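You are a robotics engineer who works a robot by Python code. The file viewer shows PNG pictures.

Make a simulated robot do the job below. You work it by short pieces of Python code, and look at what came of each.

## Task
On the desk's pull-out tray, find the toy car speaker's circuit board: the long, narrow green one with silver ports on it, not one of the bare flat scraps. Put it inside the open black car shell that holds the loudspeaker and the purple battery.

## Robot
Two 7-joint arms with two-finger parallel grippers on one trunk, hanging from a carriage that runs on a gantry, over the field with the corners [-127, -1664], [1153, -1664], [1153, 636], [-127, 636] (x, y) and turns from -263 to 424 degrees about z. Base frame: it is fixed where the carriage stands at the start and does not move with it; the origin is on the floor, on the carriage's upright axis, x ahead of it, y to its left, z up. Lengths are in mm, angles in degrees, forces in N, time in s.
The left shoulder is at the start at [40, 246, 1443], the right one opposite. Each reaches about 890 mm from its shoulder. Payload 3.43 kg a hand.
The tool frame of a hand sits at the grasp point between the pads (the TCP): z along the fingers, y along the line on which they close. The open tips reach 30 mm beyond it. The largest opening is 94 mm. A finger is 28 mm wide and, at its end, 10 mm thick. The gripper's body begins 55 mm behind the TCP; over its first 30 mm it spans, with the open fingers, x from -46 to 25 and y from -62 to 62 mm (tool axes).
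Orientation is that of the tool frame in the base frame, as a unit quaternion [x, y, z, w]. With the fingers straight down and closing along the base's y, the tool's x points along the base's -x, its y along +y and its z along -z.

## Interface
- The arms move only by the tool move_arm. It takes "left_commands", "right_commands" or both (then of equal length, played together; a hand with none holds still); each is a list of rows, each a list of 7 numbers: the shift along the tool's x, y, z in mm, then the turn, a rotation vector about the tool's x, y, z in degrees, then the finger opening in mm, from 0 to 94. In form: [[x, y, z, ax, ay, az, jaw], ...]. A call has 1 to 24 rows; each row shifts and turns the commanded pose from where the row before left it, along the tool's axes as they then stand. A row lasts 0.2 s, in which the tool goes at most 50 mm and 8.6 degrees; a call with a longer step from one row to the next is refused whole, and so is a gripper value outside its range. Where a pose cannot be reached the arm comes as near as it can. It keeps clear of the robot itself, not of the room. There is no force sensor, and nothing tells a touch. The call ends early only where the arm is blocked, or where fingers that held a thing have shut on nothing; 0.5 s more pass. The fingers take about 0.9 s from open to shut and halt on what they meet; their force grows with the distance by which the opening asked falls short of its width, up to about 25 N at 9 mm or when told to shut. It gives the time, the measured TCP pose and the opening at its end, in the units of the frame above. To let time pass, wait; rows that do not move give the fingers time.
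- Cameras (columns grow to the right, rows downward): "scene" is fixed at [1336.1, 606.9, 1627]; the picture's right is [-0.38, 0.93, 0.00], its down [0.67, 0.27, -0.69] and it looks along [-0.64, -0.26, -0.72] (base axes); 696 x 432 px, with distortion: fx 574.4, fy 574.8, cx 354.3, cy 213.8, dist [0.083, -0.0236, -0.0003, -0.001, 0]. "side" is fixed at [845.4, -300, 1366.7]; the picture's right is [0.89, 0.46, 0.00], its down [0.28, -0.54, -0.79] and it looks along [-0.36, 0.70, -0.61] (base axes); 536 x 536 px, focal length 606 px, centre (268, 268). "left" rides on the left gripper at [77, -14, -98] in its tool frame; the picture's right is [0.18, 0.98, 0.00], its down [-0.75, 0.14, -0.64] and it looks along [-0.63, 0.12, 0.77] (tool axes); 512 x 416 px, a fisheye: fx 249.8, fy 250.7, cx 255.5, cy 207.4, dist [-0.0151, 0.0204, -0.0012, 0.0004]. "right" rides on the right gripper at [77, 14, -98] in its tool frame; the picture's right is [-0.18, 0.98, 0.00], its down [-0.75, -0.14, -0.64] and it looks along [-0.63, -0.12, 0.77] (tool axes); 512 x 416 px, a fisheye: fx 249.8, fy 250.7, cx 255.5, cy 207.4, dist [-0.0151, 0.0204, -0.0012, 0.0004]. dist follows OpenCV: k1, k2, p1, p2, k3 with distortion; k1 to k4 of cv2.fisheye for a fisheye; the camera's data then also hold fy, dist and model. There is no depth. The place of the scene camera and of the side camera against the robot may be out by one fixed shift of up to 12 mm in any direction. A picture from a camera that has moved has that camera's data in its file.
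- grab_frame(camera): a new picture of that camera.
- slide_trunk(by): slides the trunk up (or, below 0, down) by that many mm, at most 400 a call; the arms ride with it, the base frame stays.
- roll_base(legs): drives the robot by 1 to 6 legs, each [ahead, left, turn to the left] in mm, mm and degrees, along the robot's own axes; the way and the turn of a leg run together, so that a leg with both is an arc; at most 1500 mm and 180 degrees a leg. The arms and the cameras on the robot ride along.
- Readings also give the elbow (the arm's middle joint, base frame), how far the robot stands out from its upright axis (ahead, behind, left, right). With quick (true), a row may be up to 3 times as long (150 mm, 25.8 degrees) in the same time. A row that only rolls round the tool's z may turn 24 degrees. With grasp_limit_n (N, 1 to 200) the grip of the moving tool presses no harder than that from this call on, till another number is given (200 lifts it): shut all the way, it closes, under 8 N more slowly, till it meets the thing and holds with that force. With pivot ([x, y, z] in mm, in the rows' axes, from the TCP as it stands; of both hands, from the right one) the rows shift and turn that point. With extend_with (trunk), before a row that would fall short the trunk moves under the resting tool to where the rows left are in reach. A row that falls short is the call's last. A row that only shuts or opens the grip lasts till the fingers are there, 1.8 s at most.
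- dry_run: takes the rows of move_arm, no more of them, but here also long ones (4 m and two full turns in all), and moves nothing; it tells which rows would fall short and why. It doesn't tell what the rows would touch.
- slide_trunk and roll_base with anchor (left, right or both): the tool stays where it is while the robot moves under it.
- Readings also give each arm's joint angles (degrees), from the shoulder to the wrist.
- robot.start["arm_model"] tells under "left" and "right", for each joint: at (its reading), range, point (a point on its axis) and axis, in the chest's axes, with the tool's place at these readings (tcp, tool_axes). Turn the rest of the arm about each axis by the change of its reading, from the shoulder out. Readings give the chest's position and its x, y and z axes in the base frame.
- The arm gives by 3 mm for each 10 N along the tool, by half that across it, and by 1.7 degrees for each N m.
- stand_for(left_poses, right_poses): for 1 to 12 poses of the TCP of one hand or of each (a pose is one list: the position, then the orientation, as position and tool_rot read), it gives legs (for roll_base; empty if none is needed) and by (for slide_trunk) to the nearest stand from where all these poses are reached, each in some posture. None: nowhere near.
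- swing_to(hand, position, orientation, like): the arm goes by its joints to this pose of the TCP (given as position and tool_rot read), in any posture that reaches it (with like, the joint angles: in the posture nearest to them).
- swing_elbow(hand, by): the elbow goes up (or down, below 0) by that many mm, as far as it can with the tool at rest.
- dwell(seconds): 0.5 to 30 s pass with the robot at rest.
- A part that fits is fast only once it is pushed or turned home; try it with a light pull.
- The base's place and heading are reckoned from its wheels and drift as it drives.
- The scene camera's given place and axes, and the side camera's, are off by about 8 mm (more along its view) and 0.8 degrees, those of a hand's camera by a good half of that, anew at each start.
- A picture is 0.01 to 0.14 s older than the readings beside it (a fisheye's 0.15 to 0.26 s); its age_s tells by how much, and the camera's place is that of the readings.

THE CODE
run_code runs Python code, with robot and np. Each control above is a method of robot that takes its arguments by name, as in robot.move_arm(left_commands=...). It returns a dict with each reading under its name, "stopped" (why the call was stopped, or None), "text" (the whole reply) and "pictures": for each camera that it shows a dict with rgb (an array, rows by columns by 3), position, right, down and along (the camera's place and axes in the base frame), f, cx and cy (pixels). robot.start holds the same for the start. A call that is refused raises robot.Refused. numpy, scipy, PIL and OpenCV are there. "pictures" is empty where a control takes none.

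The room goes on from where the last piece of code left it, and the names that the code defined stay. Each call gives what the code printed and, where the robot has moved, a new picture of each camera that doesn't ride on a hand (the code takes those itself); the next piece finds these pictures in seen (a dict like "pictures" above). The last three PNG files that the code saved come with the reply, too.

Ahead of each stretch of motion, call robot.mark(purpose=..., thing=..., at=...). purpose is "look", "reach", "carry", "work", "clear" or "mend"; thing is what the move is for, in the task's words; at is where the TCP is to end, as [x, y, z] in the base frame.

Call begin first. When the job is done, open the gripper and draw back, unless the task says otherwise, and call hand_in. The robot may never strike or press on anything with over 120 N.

Request:
begin()

```text
The code runs in /workdir/runs/start0.
t: 0.0
left_position: [330.3, 367.9, 950.0]
left_tool_rot: [-0.001, 1.0, 0.0, 0.0]
left_gripper_width: 94.1
left_joint angles: [-11.8, -5.4, 22.8, 113.5, -1.8, -100.6, -21.6]
left_elbow: [-0.5, 228.6, 1108.9]
right_position: [390.7, 43.6, 925.6]
right_tool_rot: [0.0, 1.0, -0.001, 0.0]
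right_gripper_width: 94.1
right_joint angles: [8.1, -6.4, -40.0, 84.6, 3.0, -95.0, 37.5]
right_elbow: [112.2, -188.8, 1114.4]
trunk travel left (down, up): [-596.0, 185.0]
robot x, y, heading: [-0.2, 0.9, 0.1]
stands out: [443.0, 94.0, 430.0, 310.0]
chest position: [-0.3, -0.9, 1444.3]
chest axes: [[1.0, 0.0, 0.0], [0.0, 1.0, 0.0], [0.0, 0.0, 1.0]]
at 0 s; pictures: scene, side
```

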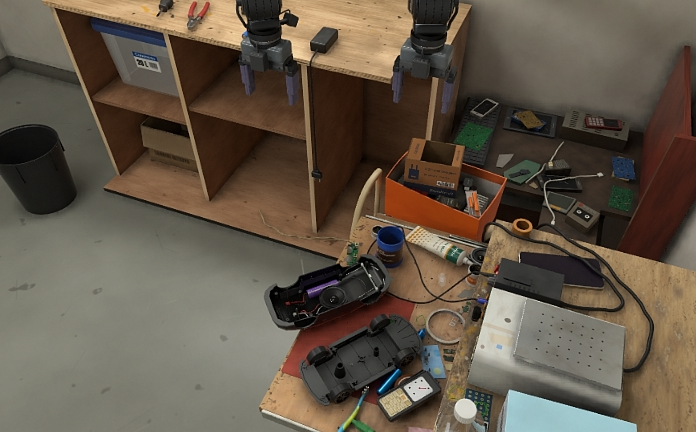

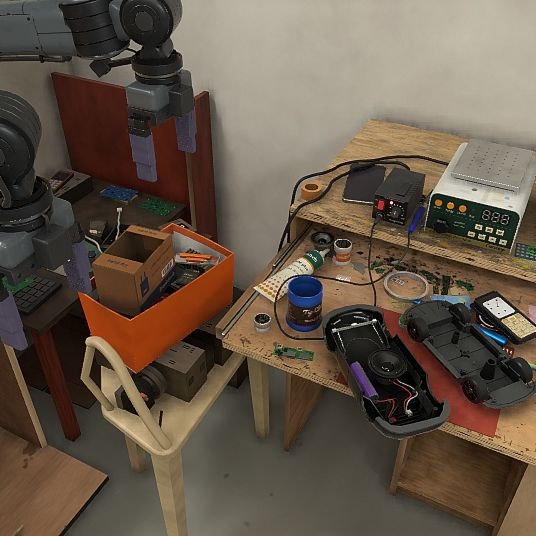

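```python
from PIL import Image
import cv2
print(robot.start.keys())
P=robot.start['pictures']
for k,v in P.items():
    print(k,{a:b for a,b in v.items() if a!='rgb'})
def crop(p,box,s,name):
    im=Image.fromarray(np.asarray(p['rgb'],dtype=np.uint8)).crop(box)
    im=im.resize((int(im.width*s),int(im.height*s)),Image.BICUBIC); im.save(name)
crop(P['side'],(220,220,536,460),4,'side.png')
crop(P['scene'],(250,190,520,432),4,'scene.png')
r=robot.grab_frame(camera='right')
print(r['text'])
pr=r['pictures']['right']
crop(pr,(0,0,512,416),2,'r.png')
print(robot.start['arm_model'])
```

```text
dict_keys(['stopped', 'text', 't', 'left_position', 'left_tool_rot', 'left_gripper_width', 'left_joint angles', 'left_elbow', 'right_position', 'right_tool_rot', 'right_gripper_width', 'right_joint angles', 'right_elbow', 'trunk travel left (down, up)', 'robot x, y, heading', 'stands out', 'chest position', 'chest axes', 'pictures', 'arm_model'])
scene {'position': array([1336.1,  606.9, 1627. ]), 'right': array([-0.3756,  0.9268,  0.    ]), 'down': array([ 0.667 ,  0.2704, -0.6943]), 'along': array([-0.6434, -0.2608, -0.7197]), 'f': 574.4, 'cx': 354.3, 'cy': 213.8, 'fy': 574.8, 'dist': array([ 0.083 , -0.0236, -0.0003, -0.001 ,  0.    ]), 'model': 'radial', 'age_s': 0.108}
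right {'position': array([ 312.6,   58.4, 1023.1]), 'right': array([ 1.831e-01,  9.830e-01, -8.000e-04]), 'down': array([ 0.7532, -0.1398,  0.6427]), 'along': array([ 0.6317, -0.1183, -0.7661]), 'f': 249.8, 'cx': 255.5, 'cy': 207.4, 'fy': 250.7, 'dist': array([-0.0151,  0.0204, -0.0012,  0.0004]), 'model': 'fisheye', 'age_s': 0.224}
left {'position': array([ 252.4,  353.1, 1049.8]), 'right': array([-1.854e-01,  9.827e-01, -6.000e-04]), 'down': array([0.7532, 0.1424, 0.6422]), 'along': array([ 0.6311,  0.1186, -0.7665]), 'f': 249.8, 'cx': 255.5, 'cy': 207.4, 'fy': 250.7, 'dist': array([-0.0151,  0.0204, -0.0012,  0.0004]), 'model': 'fisheye', 'age_s': 0.237}
side {'position': array([ 845.4, -300. , 1366.7]), 'right': array([0.8885, 0.4588, 0.    ]), 'down': array([ 0.2803, -0.5429, -0.7917]), 'along': array([-0.3632,  0.7034, -0.611 ]), 'f': 605.8, 'cx': 268.0, 'cy': 268.0, 'age_s': 0.094}
taken
{'left': {'at': [-11.77, -5.4, 22.82, 113.51, -1.82, -100.59, -21.63], 'range': [[-66.0, 170.0], [-23.0, 147.0], [-147.0, 147.0], [2.0, 144.0], [-84.0, 84.0], [-115.0, 115.0], [-172.0, 172.0]], 'point': [[40.0, 173.2, 0.0], [40.0, 246.2, 0.0], [19.4, 236.6, -99.0], [-0.8, 226.4, -337.2], [259.7, 339.3, -316.0], [331.1, 367.7, -301.6], [331.1, 367.7, -356.6]], 'axis': [[0.0, -1.0, 0.0], [0.979, 0.0, -0.204], [0.2031, 0.0941, 0.9746], [0.3974, -0.9176, 0.0058], [-0.1708, -0.0677, 0.983], [0.3686, -0.9296, 0.0], [0.0, 0.0, 1.0]], 'slides': [False, False, False, False, False, False, False], 'tcp': [331.1, 367.7, -491.6], 'tool_axes': [[-1.0, 0.0, 0.0], [0.0, 1.0, 0.0], [0.0, 0.0, -1.0]]}, 'right': {'at': [8.1, -6.44, -40.04, 84.64, 2.97, -94.98, 37.5], 'range': [[-66.0, 170.0], [-23.0, 147.0], [-147.0, 147.0], [2.0, 144.0], [-84.0, 84.0], [-115.0, 115.0], [-172.0, 172.0]], 'point': [[40.0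, -173.2, 0.0], [40.0, -246.2, 0.0], [54.2, -234.8, -100.0], [110.8, -188.2, -327.7], [327.5, -3.5, -334.3], [389.2, 44.0, -327.5], [389.3, 43.9, -382.5]], 'axis': [[0.0, -1.0, 0.0], [-0.99, 0.0, -0.141], [0.1401, 0.1122, -0.9838], [0.649, -0.7608, 0.0057], [0.0696, 0.0519, -0.9962], [0.6089, -0.7933, 0.0012], [0.0008, -0.0009, -1.0]], 'slides': [False, False, False, False, False, False, False], 'tcp': [389.4, 43.8, -517.5], 'tool_axes': [[-1.0, -0.0002, -0.0008], [-0.0002, 1.0, -0.0009], [0.0008, -0.0009, -1.0]]}}
at 0 s; pictures: side.png, scene.png, r.png
```

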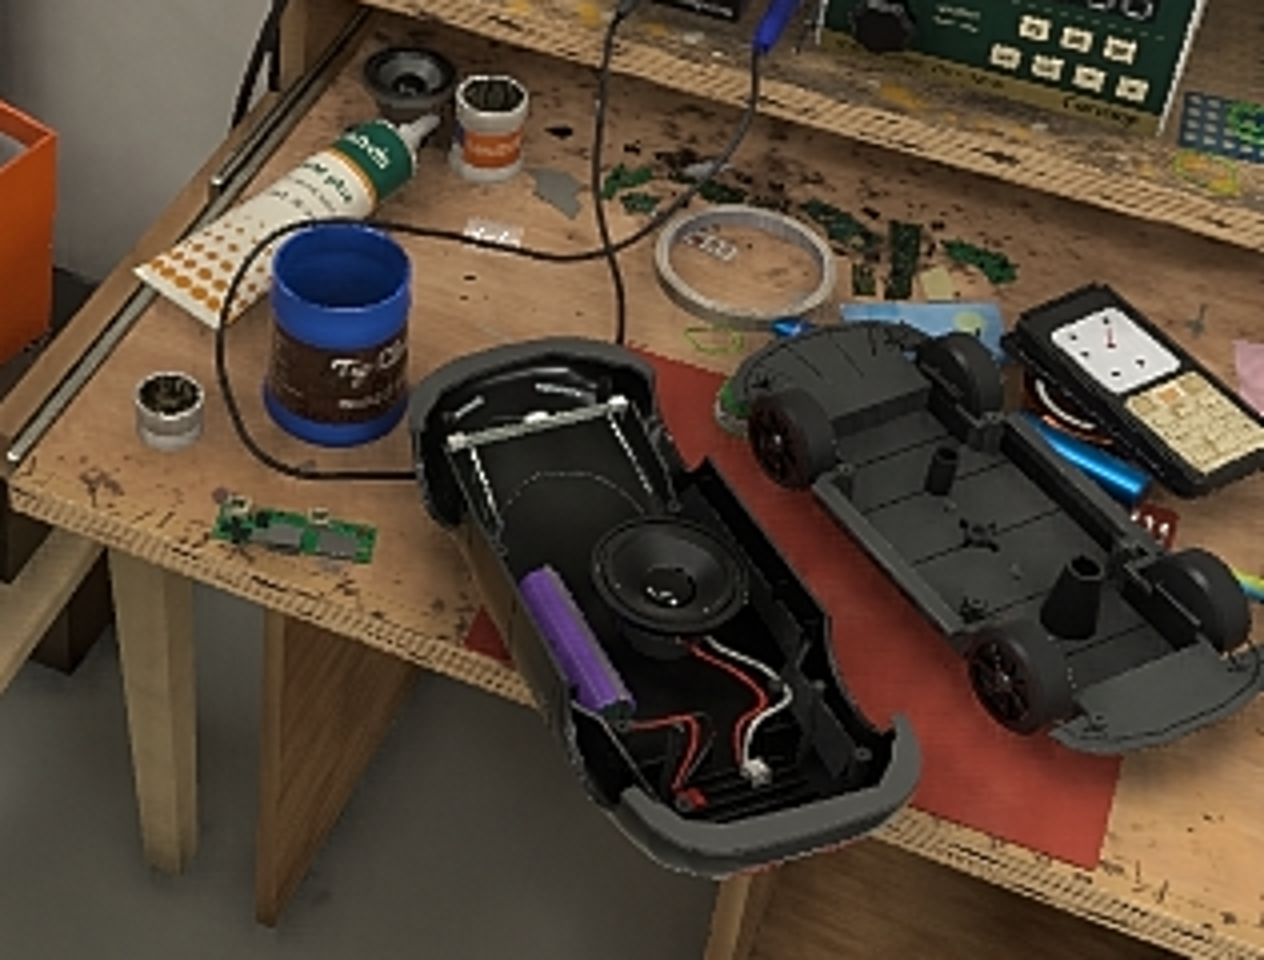

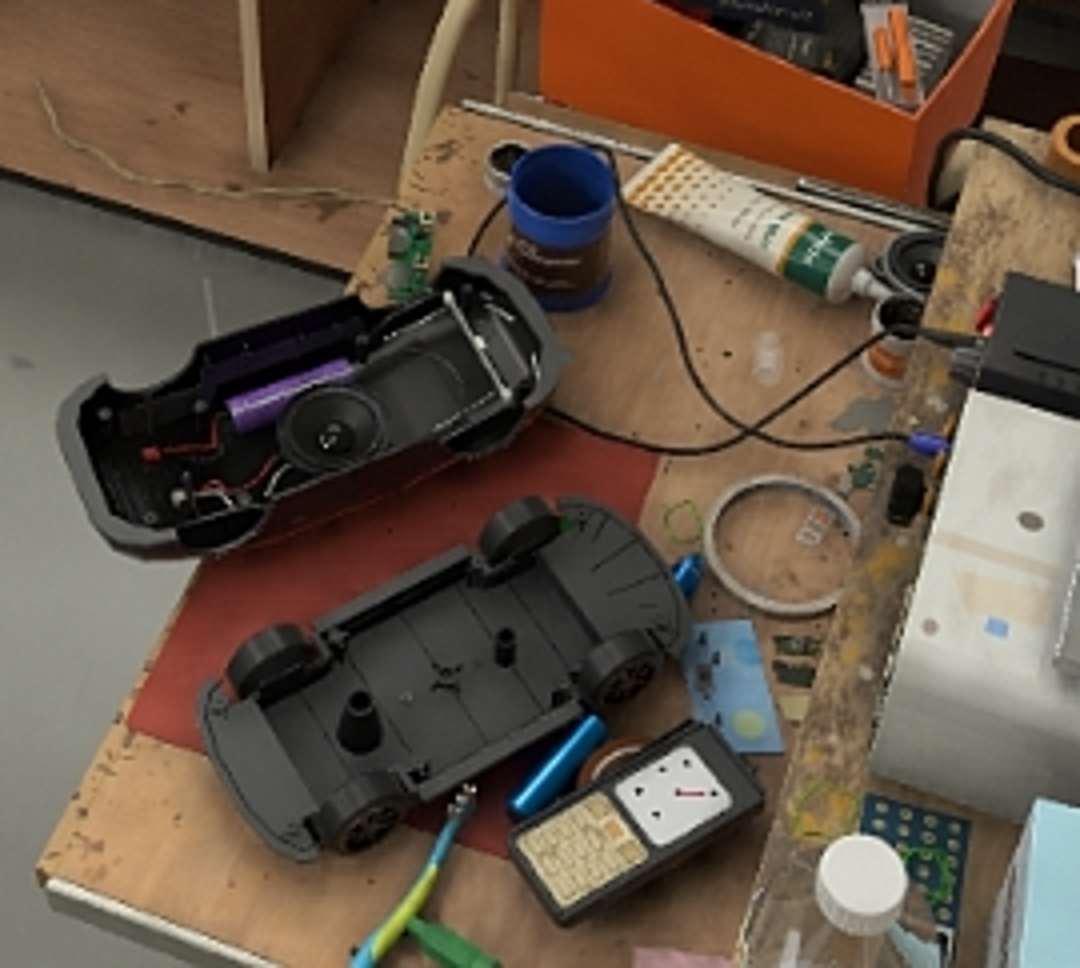

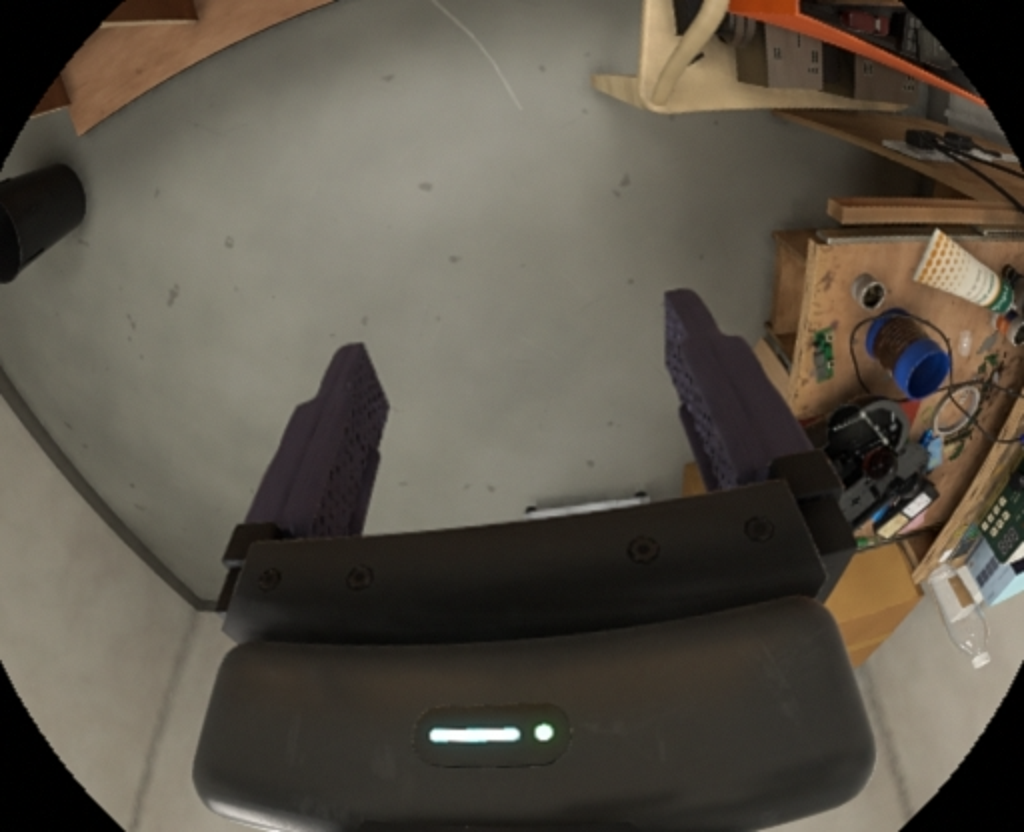

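```python
from scipy.spatial.transform import Rotation as R
def Kof(p): return np.array([[p['f'],0,p['cx']],[0,p.get('fy',p['f']),p['cy']],[0,0,1.]])
def ray(p,u,v):
    pt=np.array([[[u,v]]],float);K=Kof(p)
    m=p.get('model')
    if m=='fisheye': x,y=cv2.fisheye.undistortPoints(pt,K,np.array(p['dist'],float))[0,0]
    elif m=='radial': x,y=cv2.undistortPoints(pt,K,np.array(p['dist'],float))[0,0]
    else: x,y=(u-p['cx'])/p['f'],(v-p['cy'])/p['f']
    d=x*np.array(p['right'])+y*np.array(p['down'])+np.array(p['along'])
    return np.array(p['position'],float),d/np.linalg.norm(d)
def proj(p,X):
    X=np.atleast_2d(X)-np.array(p['position'])
    c=np.stack([X@p['right'],X@p['down'],X@p['along']],1)
    K=Kof(p);m=p.get('model')
    if m=='fisheye': o=cv2.fisheye.projectPoints(c.reshape(-1,1,3),np.zeros(3),np.zeros(3),K,np.array(p['dist'],float))[0]
    else: o=cv2.projectPoints(c.reshape(-1,1,3),np.zeros(3),np.zeros(3),K,np.array(p.get('dist',np.zeros(5)),float))[0]
    return o.reshape(-1,2)
def tri(*obs):
    A=np.zeros((3,3));b=np.zeros(3);rs=[]
    for p,u,v in obs:
        o,d=ray(p,u,v);M=np.eye(3)-np.outer(d,d);A+=M;b+=M@o;rs.append((o,M))
    X=np.linalg.solve(A,b)
    return X.round(1),[round(float(np.linalg.norm(M@(X-o))),1) for o,M in rs]
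def onz(p,u,v,z):
    o,d=ray(p,u,v);return (o+d*(z-o[2])/d[2]).round(1)
S,C=P['side'],P['scene']
s=lambda u,v:(S,220+u/4-.5,220+v/4-.5)
c=lambda u,v:(C,250+u/4-.5,190+v/4-.5)
h=lambda u,v:(pr,u/2-.5,v/2-.5)
print('board',tri(s(297,535),c(411,255)),tri(s(297,535),c(411,255),h(824,354)))
print('spk',tri(s(668,585),c(332,435)))
print('white conn',tri(s(757,771),c(179,497)))
print('red conn',tri(s(692,798),c(151,454)))
print('mug top',tri(s(342,262),c(562,180)),tri(s(342,262),c(562,180),h(928,372)))
print('mat corner',tri(s(1097,868),c(128,728)))
print('ring',tri(s(745,262),c(785,545)))
print('bar ends',tri(s(457,441),c(449,297)),tri(s(620,403),c(507,397)))
print('tray corner',tri(s(15,460),c(464,104)))
pl=P['left']
crop(pl,(0,0,512,416),2,'l.png')
crop(S,(262,330,326,375),16,'sb.png')
crop(S,(310,295,460,445),7,'ss.png')
```

```text
board (array([586.1, 305. , 680.7]), [12.0, 12.0]) (array([582. , 307.1, 675.9]), [11.2, 13.6, 3.7])
spk (array([727.5, 321.7, 706.7]), [11.8, 11.8])
white conn (array([780.6, 264.5, 694.4]), [12.0, 12.0])
red conn (array([764.5, 241.4, 696.6]), [11.9, 11.9])
mug top (array([567.5, 381. , 754.8]), [12.3, 12.3]) (array([562.2, 382.8, 748.3]), [12.8, 13.2, 4.3])
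mat corner (array([892.6, 292.8, 678. ]), [10.6, 10.6])
ring (array([691.1, 541.7, 685.9]), [11.2, 11.2])
bar ends (array([633.6, 345.4, 717.6]), [11.8, 11.8]) (array([681.6, 395.1, 717.5]), [11.5, 11.5])
tray corner (array([468.6, 289.8, 680.8]), [13.0, 13.0])
at 0 s; pictures: l.png, sb.png, ss.png
```

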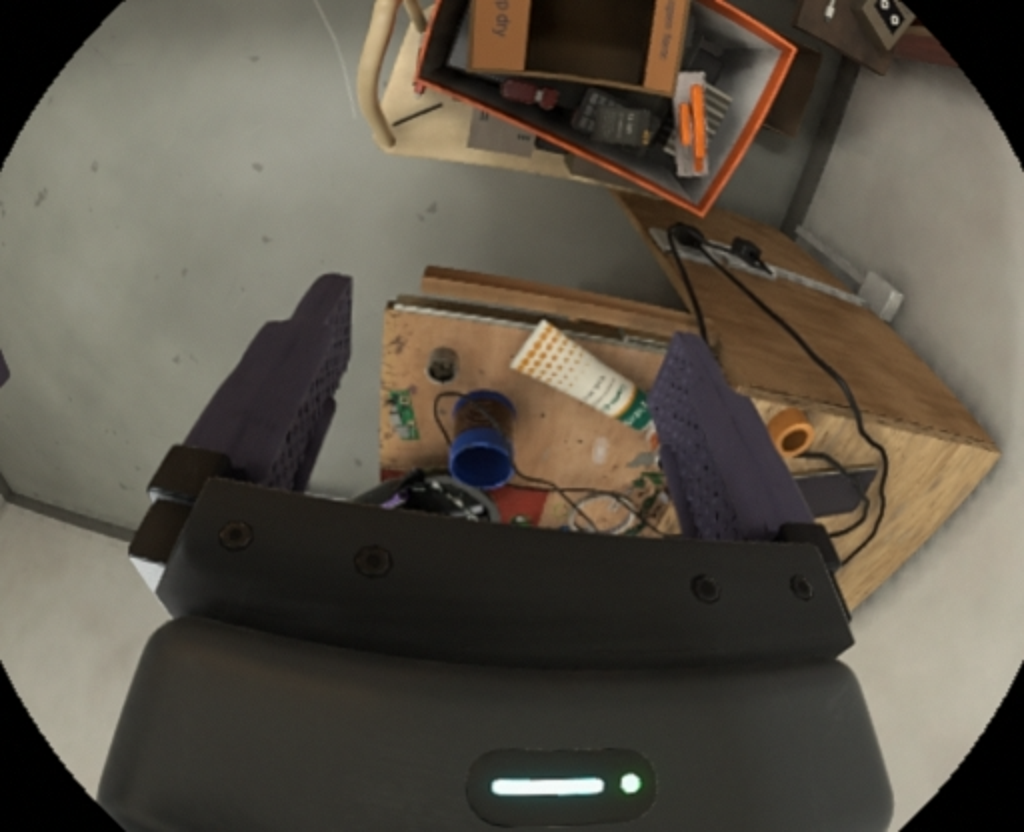

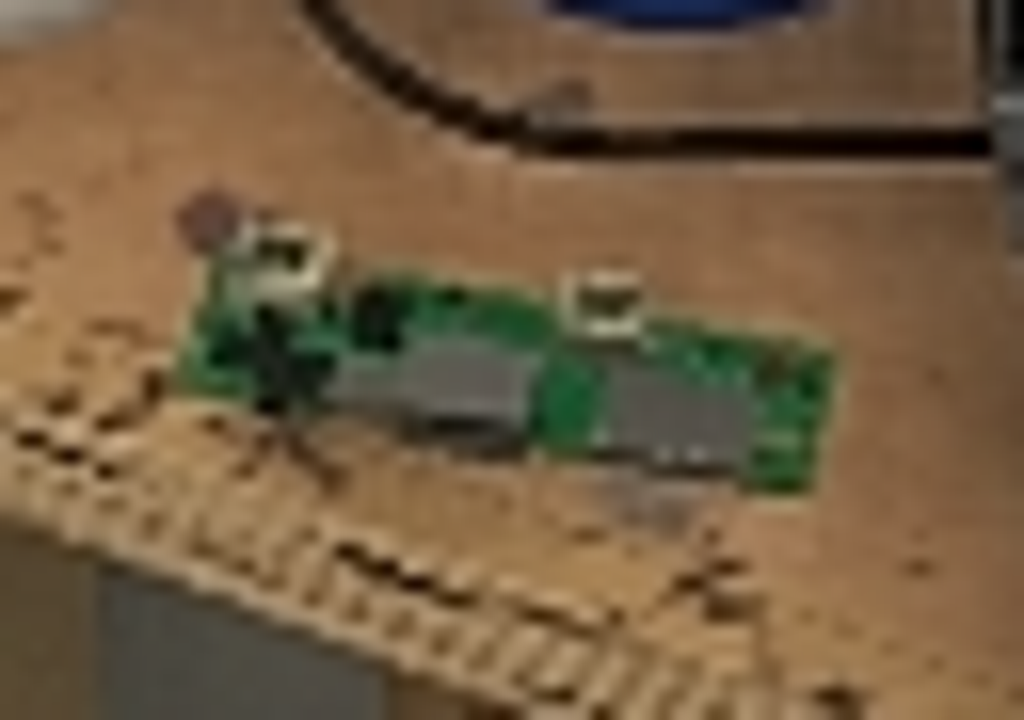

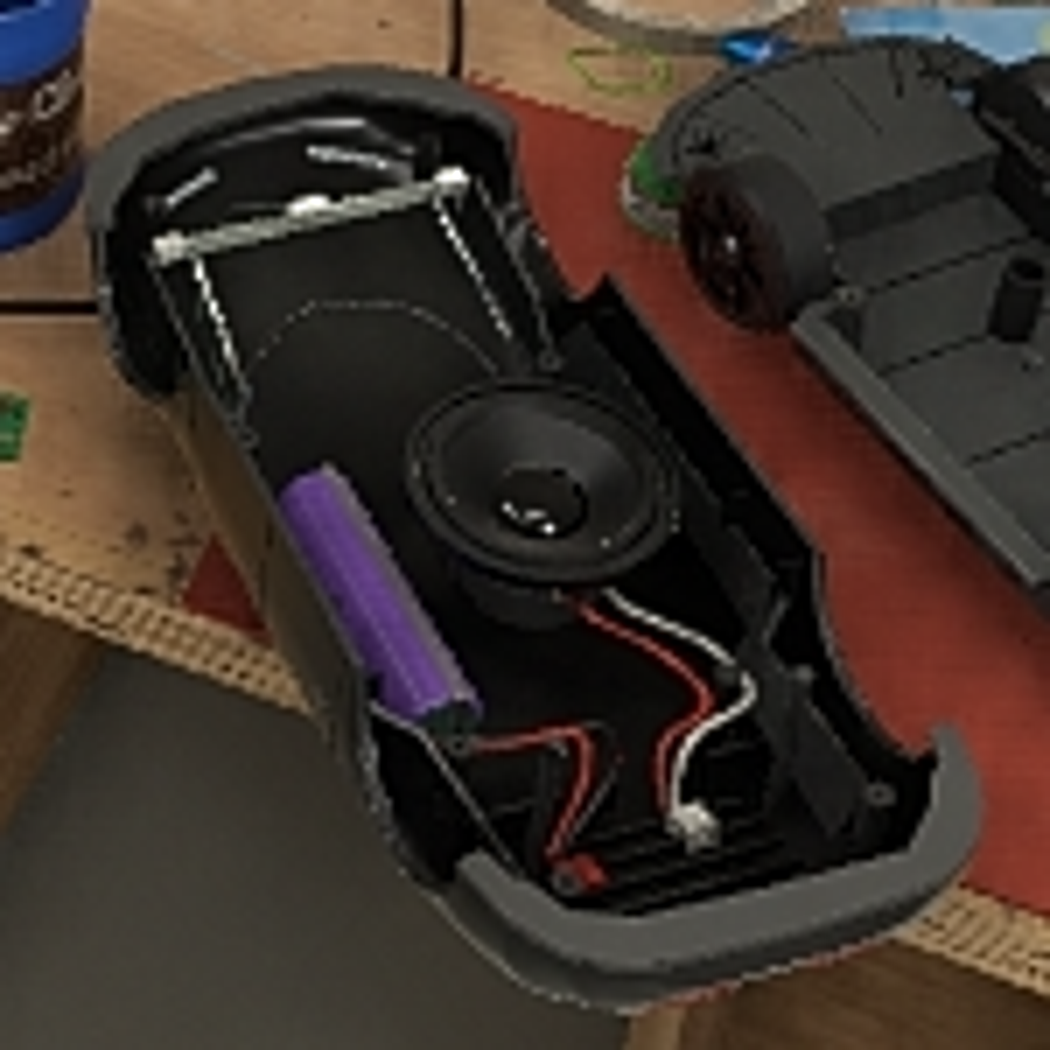

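```python
l=lambda u,v:(pl,u/2-.5,v/2-.5)
print('board',tri(l(402,415),h(824,354)),tri(l(402,415),h(824,354),s(297,535)),tri(l(402,415),h(824,354),s(297,535),c(411,255)))
print('mug',tri(l(481,464),h(928,372)),tri(l(481,464),h(928,372),s(342,262)),tri(l(481,464),h(928,372),s(342,262),c(562,180)))
sb=lambda u,v:(S,262+u/16-.5,330+v/16-.5)
cs=np.array([onz(*sb(*q),674) for q in [(175,385),(212,248),(838,350),(812,495)]])
print(cs,np.linalg.norm(np.diff(np.vstack([cs,cs[:1]]),axis=0),axis=1))
d=cs[2]+cs[3]-cs[0]-cs[1];print(np.degrees(np.arctan2(d[1],d[0])))
def ori(yaw): return R.from_euler('z',yaw,degrees=True)*R.from_quat([0,1,0,0])
print(robot.stand_for(left_poses=[[585,305,700,*ori(15).as_quat()],[690,345,730,*ori(47).as_quat()],[690,345,830,*ori(47).as_quat()]])['text'])
crop(pl,(175,135,285,265),8,'l.png')
crop(pr,(390,110,500,270),7,'r.png')
crop(S,(100,0,230,200),5,'g.png')
```

```text
board (array([574.4, 304.2, 681.3]), [0.3, 0.3]) (array([574.4, 305.9, 683.4]), [1.8, 2.8, 4.5]) (array([581.4, 305.9, 675.8]), [2.8, 3.8, 11.4, 13.5])
mug (array([560. , 383.7, 745.7]), [0.9, 0.9]) (array([555.7, 383.7, 752.8]), [1.3, 6.0, 7.0]) (array([561.6, 383.3, 747.4]), [1.6, 3.3, 13.0, 13.4])
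[[541.5 303.8 674. ]
 [536.2 322.5 674. ]
 [597.8 338.3 674. ]
 [603.5 319.1 674. ]] [19.43656348 63.59402488 20.02823008 63.85992484]
14.123468183817137
legs: [[150.0, 0.0, 0.0]]
by: -300.0
at 0 s; pictures: scene, side, l.png, r.png, g.png
```

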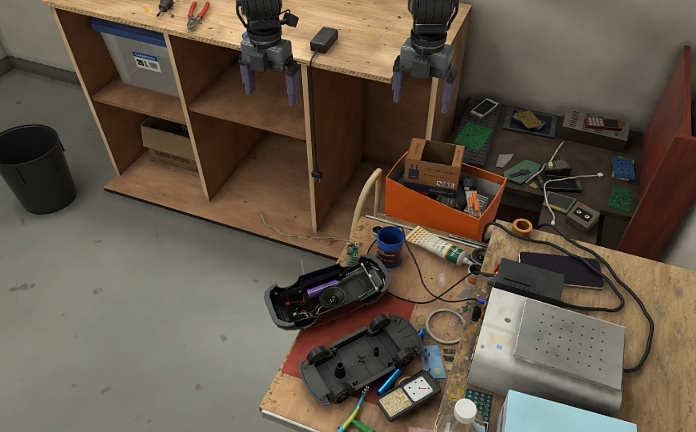

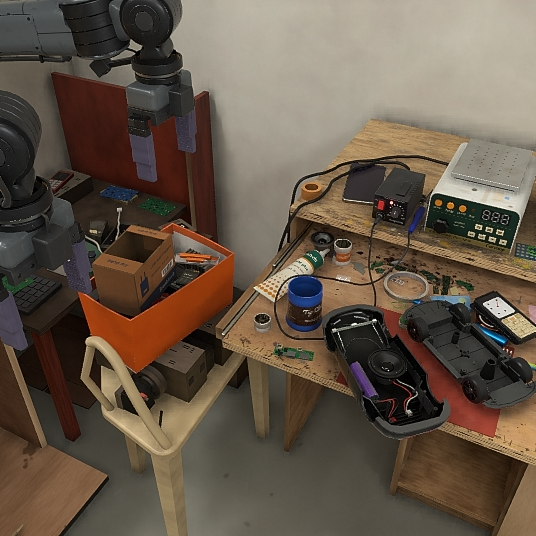

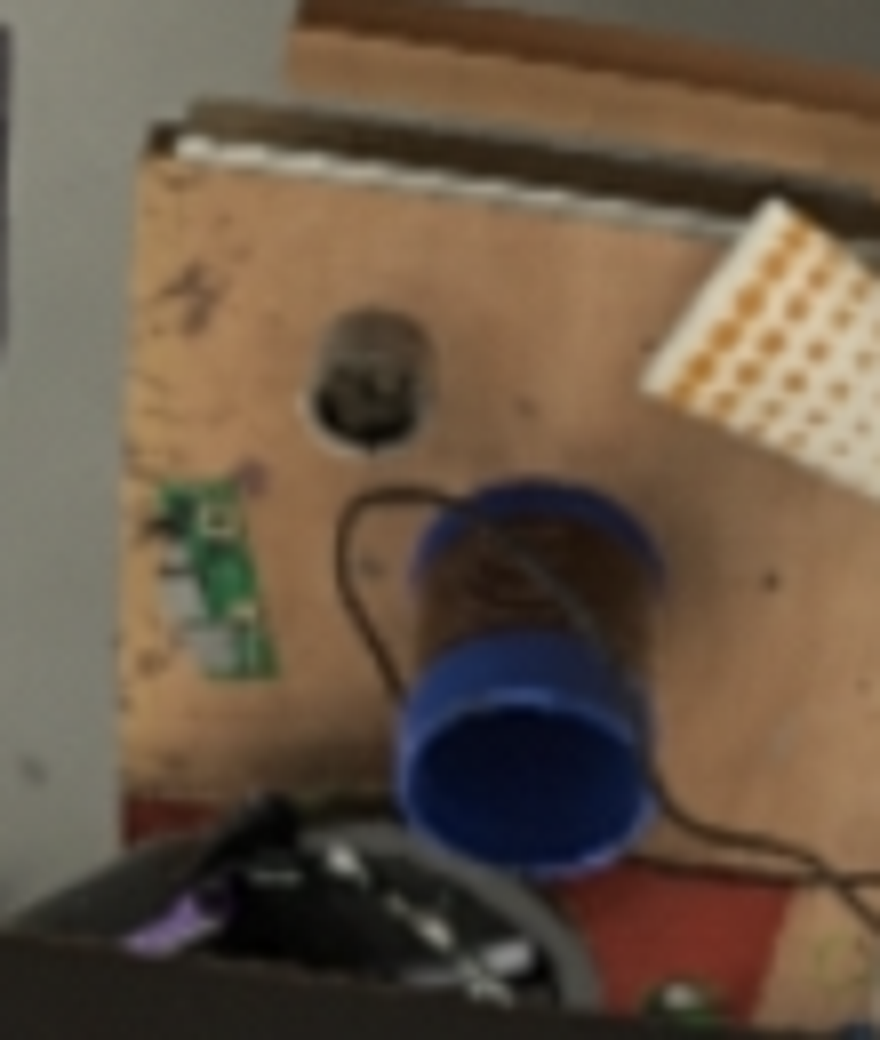

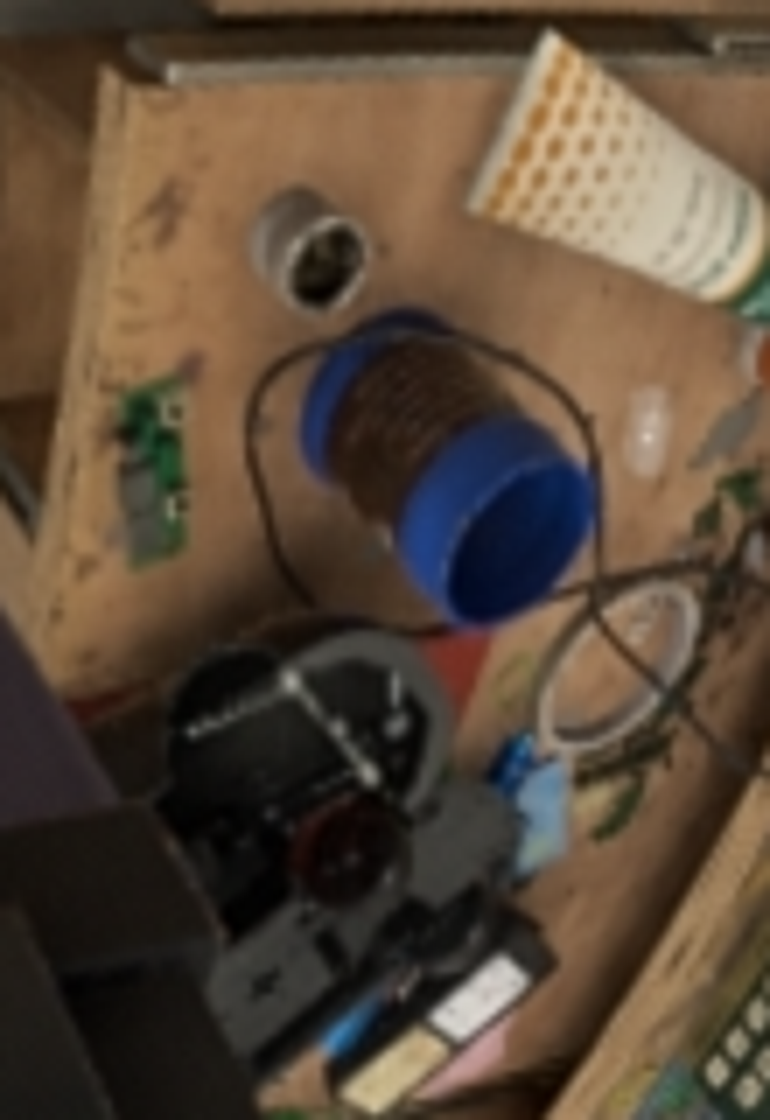

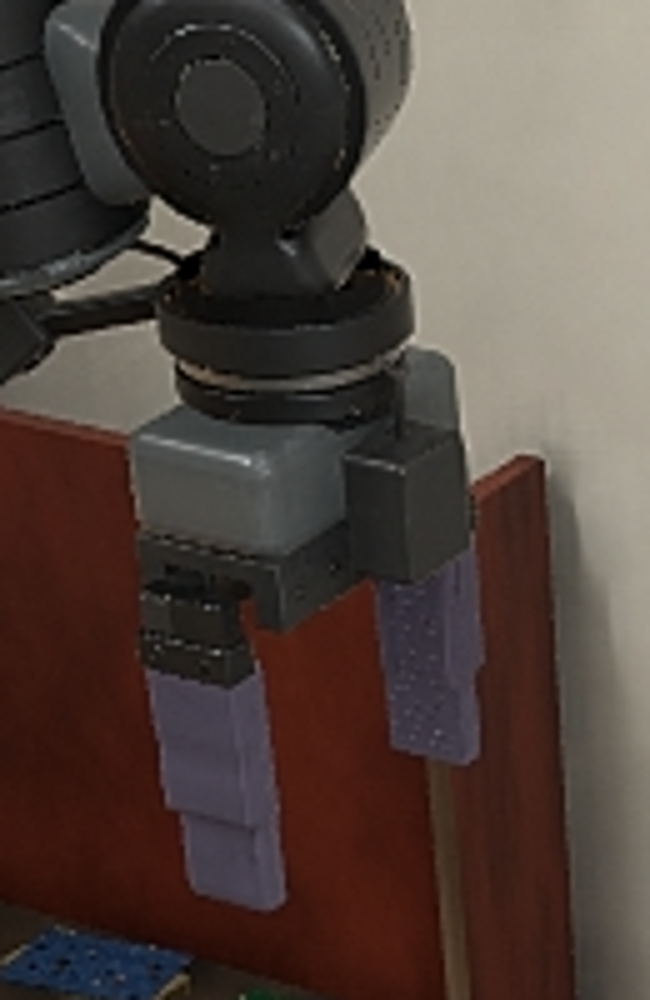

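```python
robot.mark(purpose='reach',thing="the toy car speaker's circuit board",at=[575,305,709])
def grab(cam='left'):
    return robot.grab_frame(camera=cam)['pictures'][cam]
r=robot.roll_base(legs=[[205,0,0]]);print(r['text'])
import time
time.sleep(0.4)
L1=grab()
if not r['stopped']:
    r=robot.slide_trunk(by=-110);print(r['text'])
    time.sleep(0.4)
    L2=grab();R2=grab('right')
crop(L1,(0,0,512,416),2,'l1.png');crop(L2,(0,0,512,416),2,'l2.png');crop(R2,(0,0,512,416),2,'r2.png')
```

```text
t: 1.9
left_position: [531.2, 367.6, 952.2]
left_tool_rot: [-0.001, 1.0, 0.0, 0.0]
left_gripper_width: 94.1
left_joint angles: [-11.8, -5.4, 22.8, 113.5, -1.8, -100.6, -21.6]
left_elbow: [198.4, 227.4, 1106.9]
right_position: [589.2, 44.1, 926.5]
right_tool_rot: [0.0, 1.0, 0.0, 0.0]
right_gripper_width: 94.1
right_joint angles: [8.1, -6.4, -40.0, 84.6, 3.0, -95.0, 37.5]
right_elbow: [312.6, -187.2, 1116.2]
trunk travel left (down, up): [-596.0, 185.0]
robot x, y, heading: [196.8, -1.5, -0.1]
stands out: [444.0, 94.0, 430.0, 310.0]
chest position: [198.7, -0.1, 1443.7]
chest axes: [[1.0, -0.0001, 0.0002], [0.0001, 1.0, 0.0], [-0.0002, 0.0, 1.0]]
t: 3.8
left_position: [530.2, 368.1, 842.3]
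left_tool_rot: [-0.001, 1.0, 0.0, 0.0]
left_gripper_width: 94.1
left_joint angles: [-11.8, -5.4, 22.8, 113.6, -1.7, -100.7, -21.7]
left_elbow: [199.2, 228.1, 996.6]
right_position: [588.9, 43.5, 817.7]
right_tool_rot: [0.0, 1.0, -0.001, 0.0]
right_gripper_width: 94.1
right_joint angles: [8.1, -6.4, -40.0, 84.7, 2.7, -95.0, 37.8]
right_elbow: [309.6, -189.1, 1006.3]
trunk travel left (down, up): [-486.0, 295.0]
robot x, y, heading: [197.3, -1.5, -0.1]
stands out: [443.0, 94.0, 430.0, 310.0]
chest position: [199.1, -0.2, 1332.7]
chest axes: [[1.0, 0.0, 0.0001], [0.0, 1.0, 0.0001], [-0.0001, -0.0001, 1.0]]
at 4 s; pictures: scene, side, l1.png, l2.png, r2.png
```

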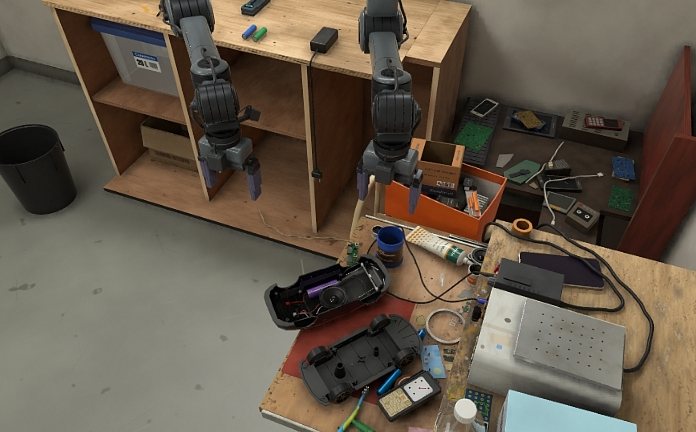

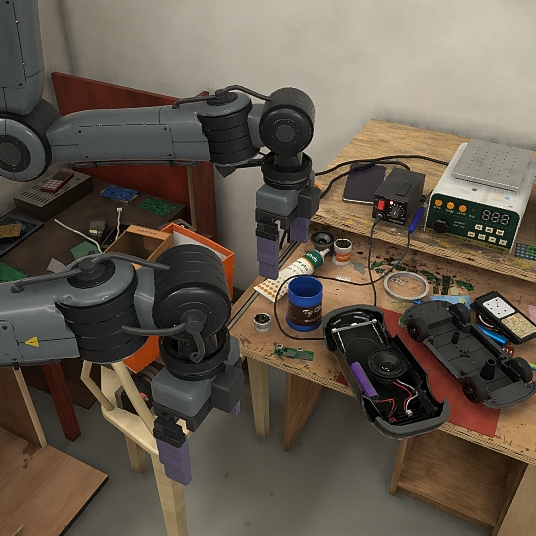

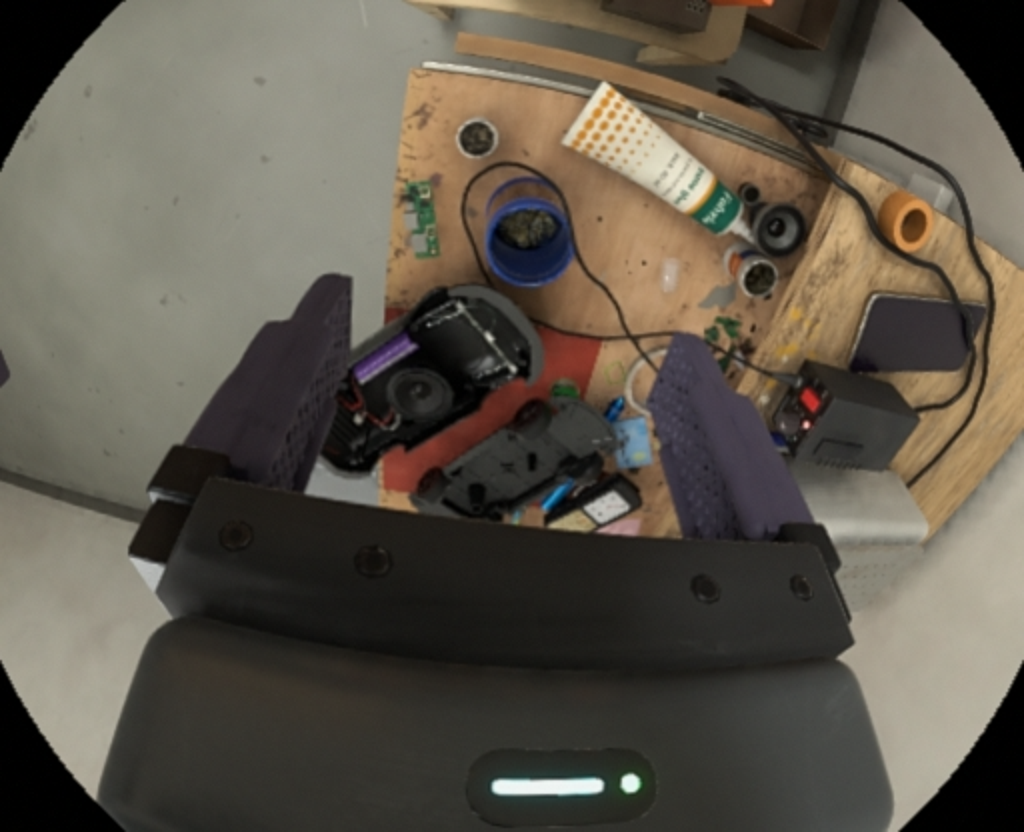

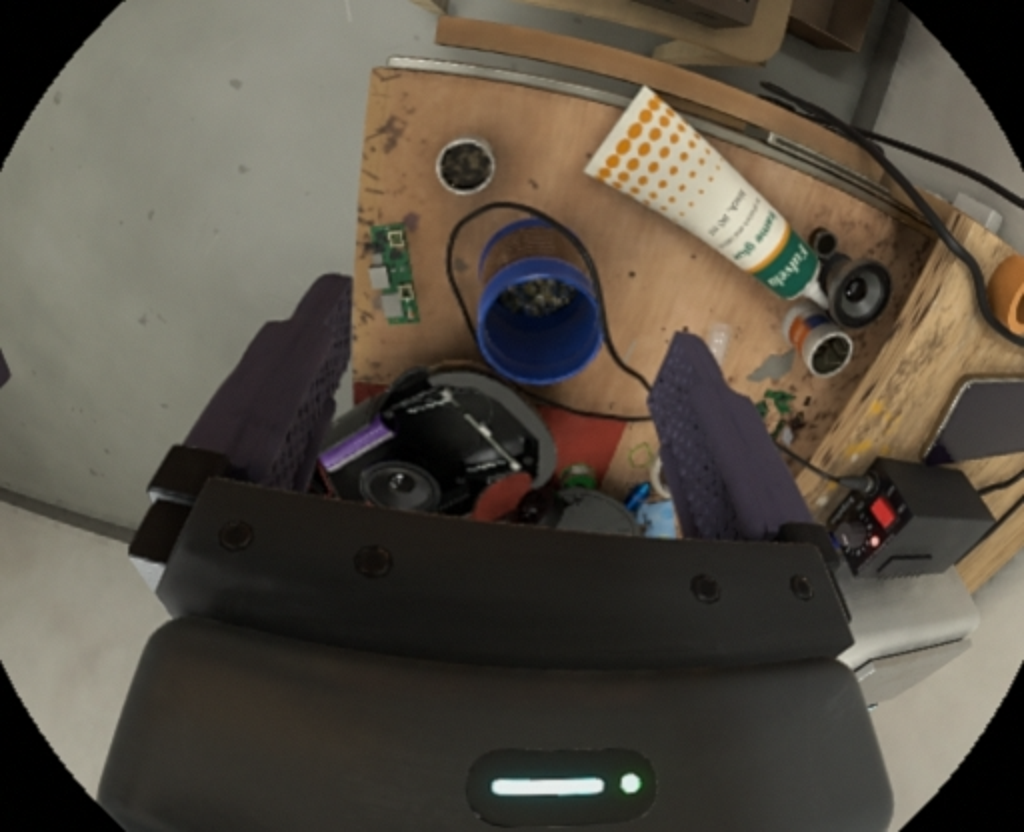

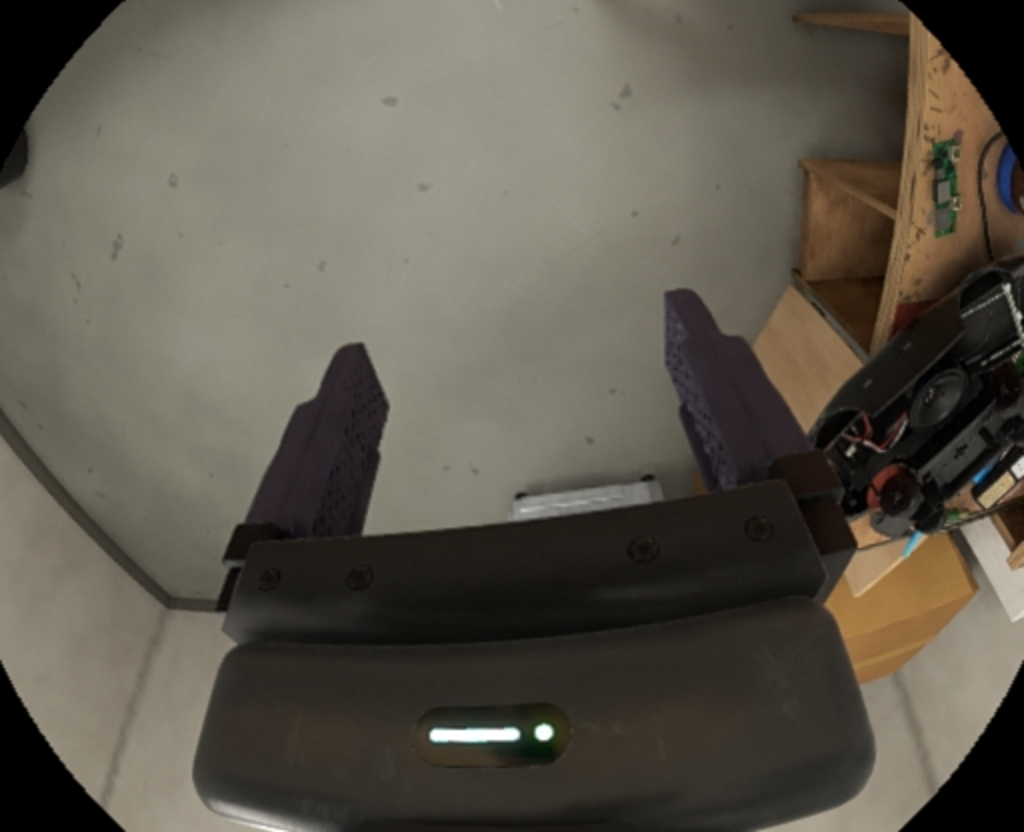

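```python
S2,C2=seen['side'],seen['scene']
def ortho(p,x0,x1,y0,y1,z,sc,gam=1.0):
    xs=np.arange(x0,x1,1/sc);ys=np.arange(y1,y0,-1/sc)
    X,Y=np.meshgrid(xs,ys);uv=proj(p,np.stack([X.ravel(),Y.ravel(),np.full(X.size,z,float)],1)).astype(np.float32)
    im=cv2.remap(np.asarray(p['rgb'],np.uint8),uv[:,0].reshape(X.shape),uv[:,1].reshape(X.shape),cv2.INTER_CUBIC)
    im=(255*(im/255.)**gam).astype(np.uint8)
    for x in range(int(np.ceil(x0/20)*20),int(x1),20):
        cv2.putText(im,str(x),(int((x-x0)*sc)-12,12),0,.4,(255,255,0),1)
        for y in range(int(np.ceil(y0/20)*20),int(y1),20):
            cv2.drawMarker(im,(int((x-x0)*sc),int((y1-y)*sc)),(0,255,255),0,5,1)
            cv2.putText(im,str(y),(0,int((y1-y)*sc)+4),0,.4,(255,255,0),1)
    return im
q=lambda p,u,v:(p,u/2-.5,v/2-.5)
print('tube corner',tri(q(pl,512,366),q(L1,563,143),q(L2,585,171)))
print('spot',tri(q(pl,542.5,415),q(L1,600,219),q(L2,632,274)))
print('purple spot',tri(q(pl,413,389),q(L1,436,177),q(L2,410,220)),tri(q(R2,958,136),q(L1,436,177),q(L2,410,220)))
print('mug',tri(q(pl,481,464),q(L1,530,245),q(L2,540,328)))
ims=[ortho(p,510,640,270,370,678,4) for p in (pl,L1,L2,R2,S2,C2)]
Image.fromarray(np.vstack([np.hstack(ims[:3]),np.hstack(ims[3:])])).save('o.png')
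ims=[ortho(p,590,850,190,430,710,3,.55) for p in (L1,L2,S2,C2)]
Image.fromarray(np.vstack([np.hstack(ims[:2]),np.hstack(ims[2:])])).save('o2.png')
for p in (pl,L1,L2):print(p['position'],p['along'])
```

```text
tube corner (array([500.6, 399.8, 679. ]), [0.1, 1.3, 1.4])
spot (array([553.2, 441. , 677. ]), [1.2, 1.1, 1.8])
purple spot (array([543.9, 313. , 677.4]), [0.2, 0.3, 0.5]) (array([546.3, 312.8, 674.9]), [3.2, 1.5, 1.7])
mug (array([562. , 385.1, 745. ]), [1.3, 0.6, 1.5])
[ 252.4  353.1 1049.8] [ 0.6311  0.1186 -0.7665]
[ 453.4  352.8 1049.3] [ 0.6315  0.1183 -0.7664]
[452.9 353.7 941. ] [ 0.6313  0.1168 -0.7667]
at 4 s; pictures: o.png, o2.png
```

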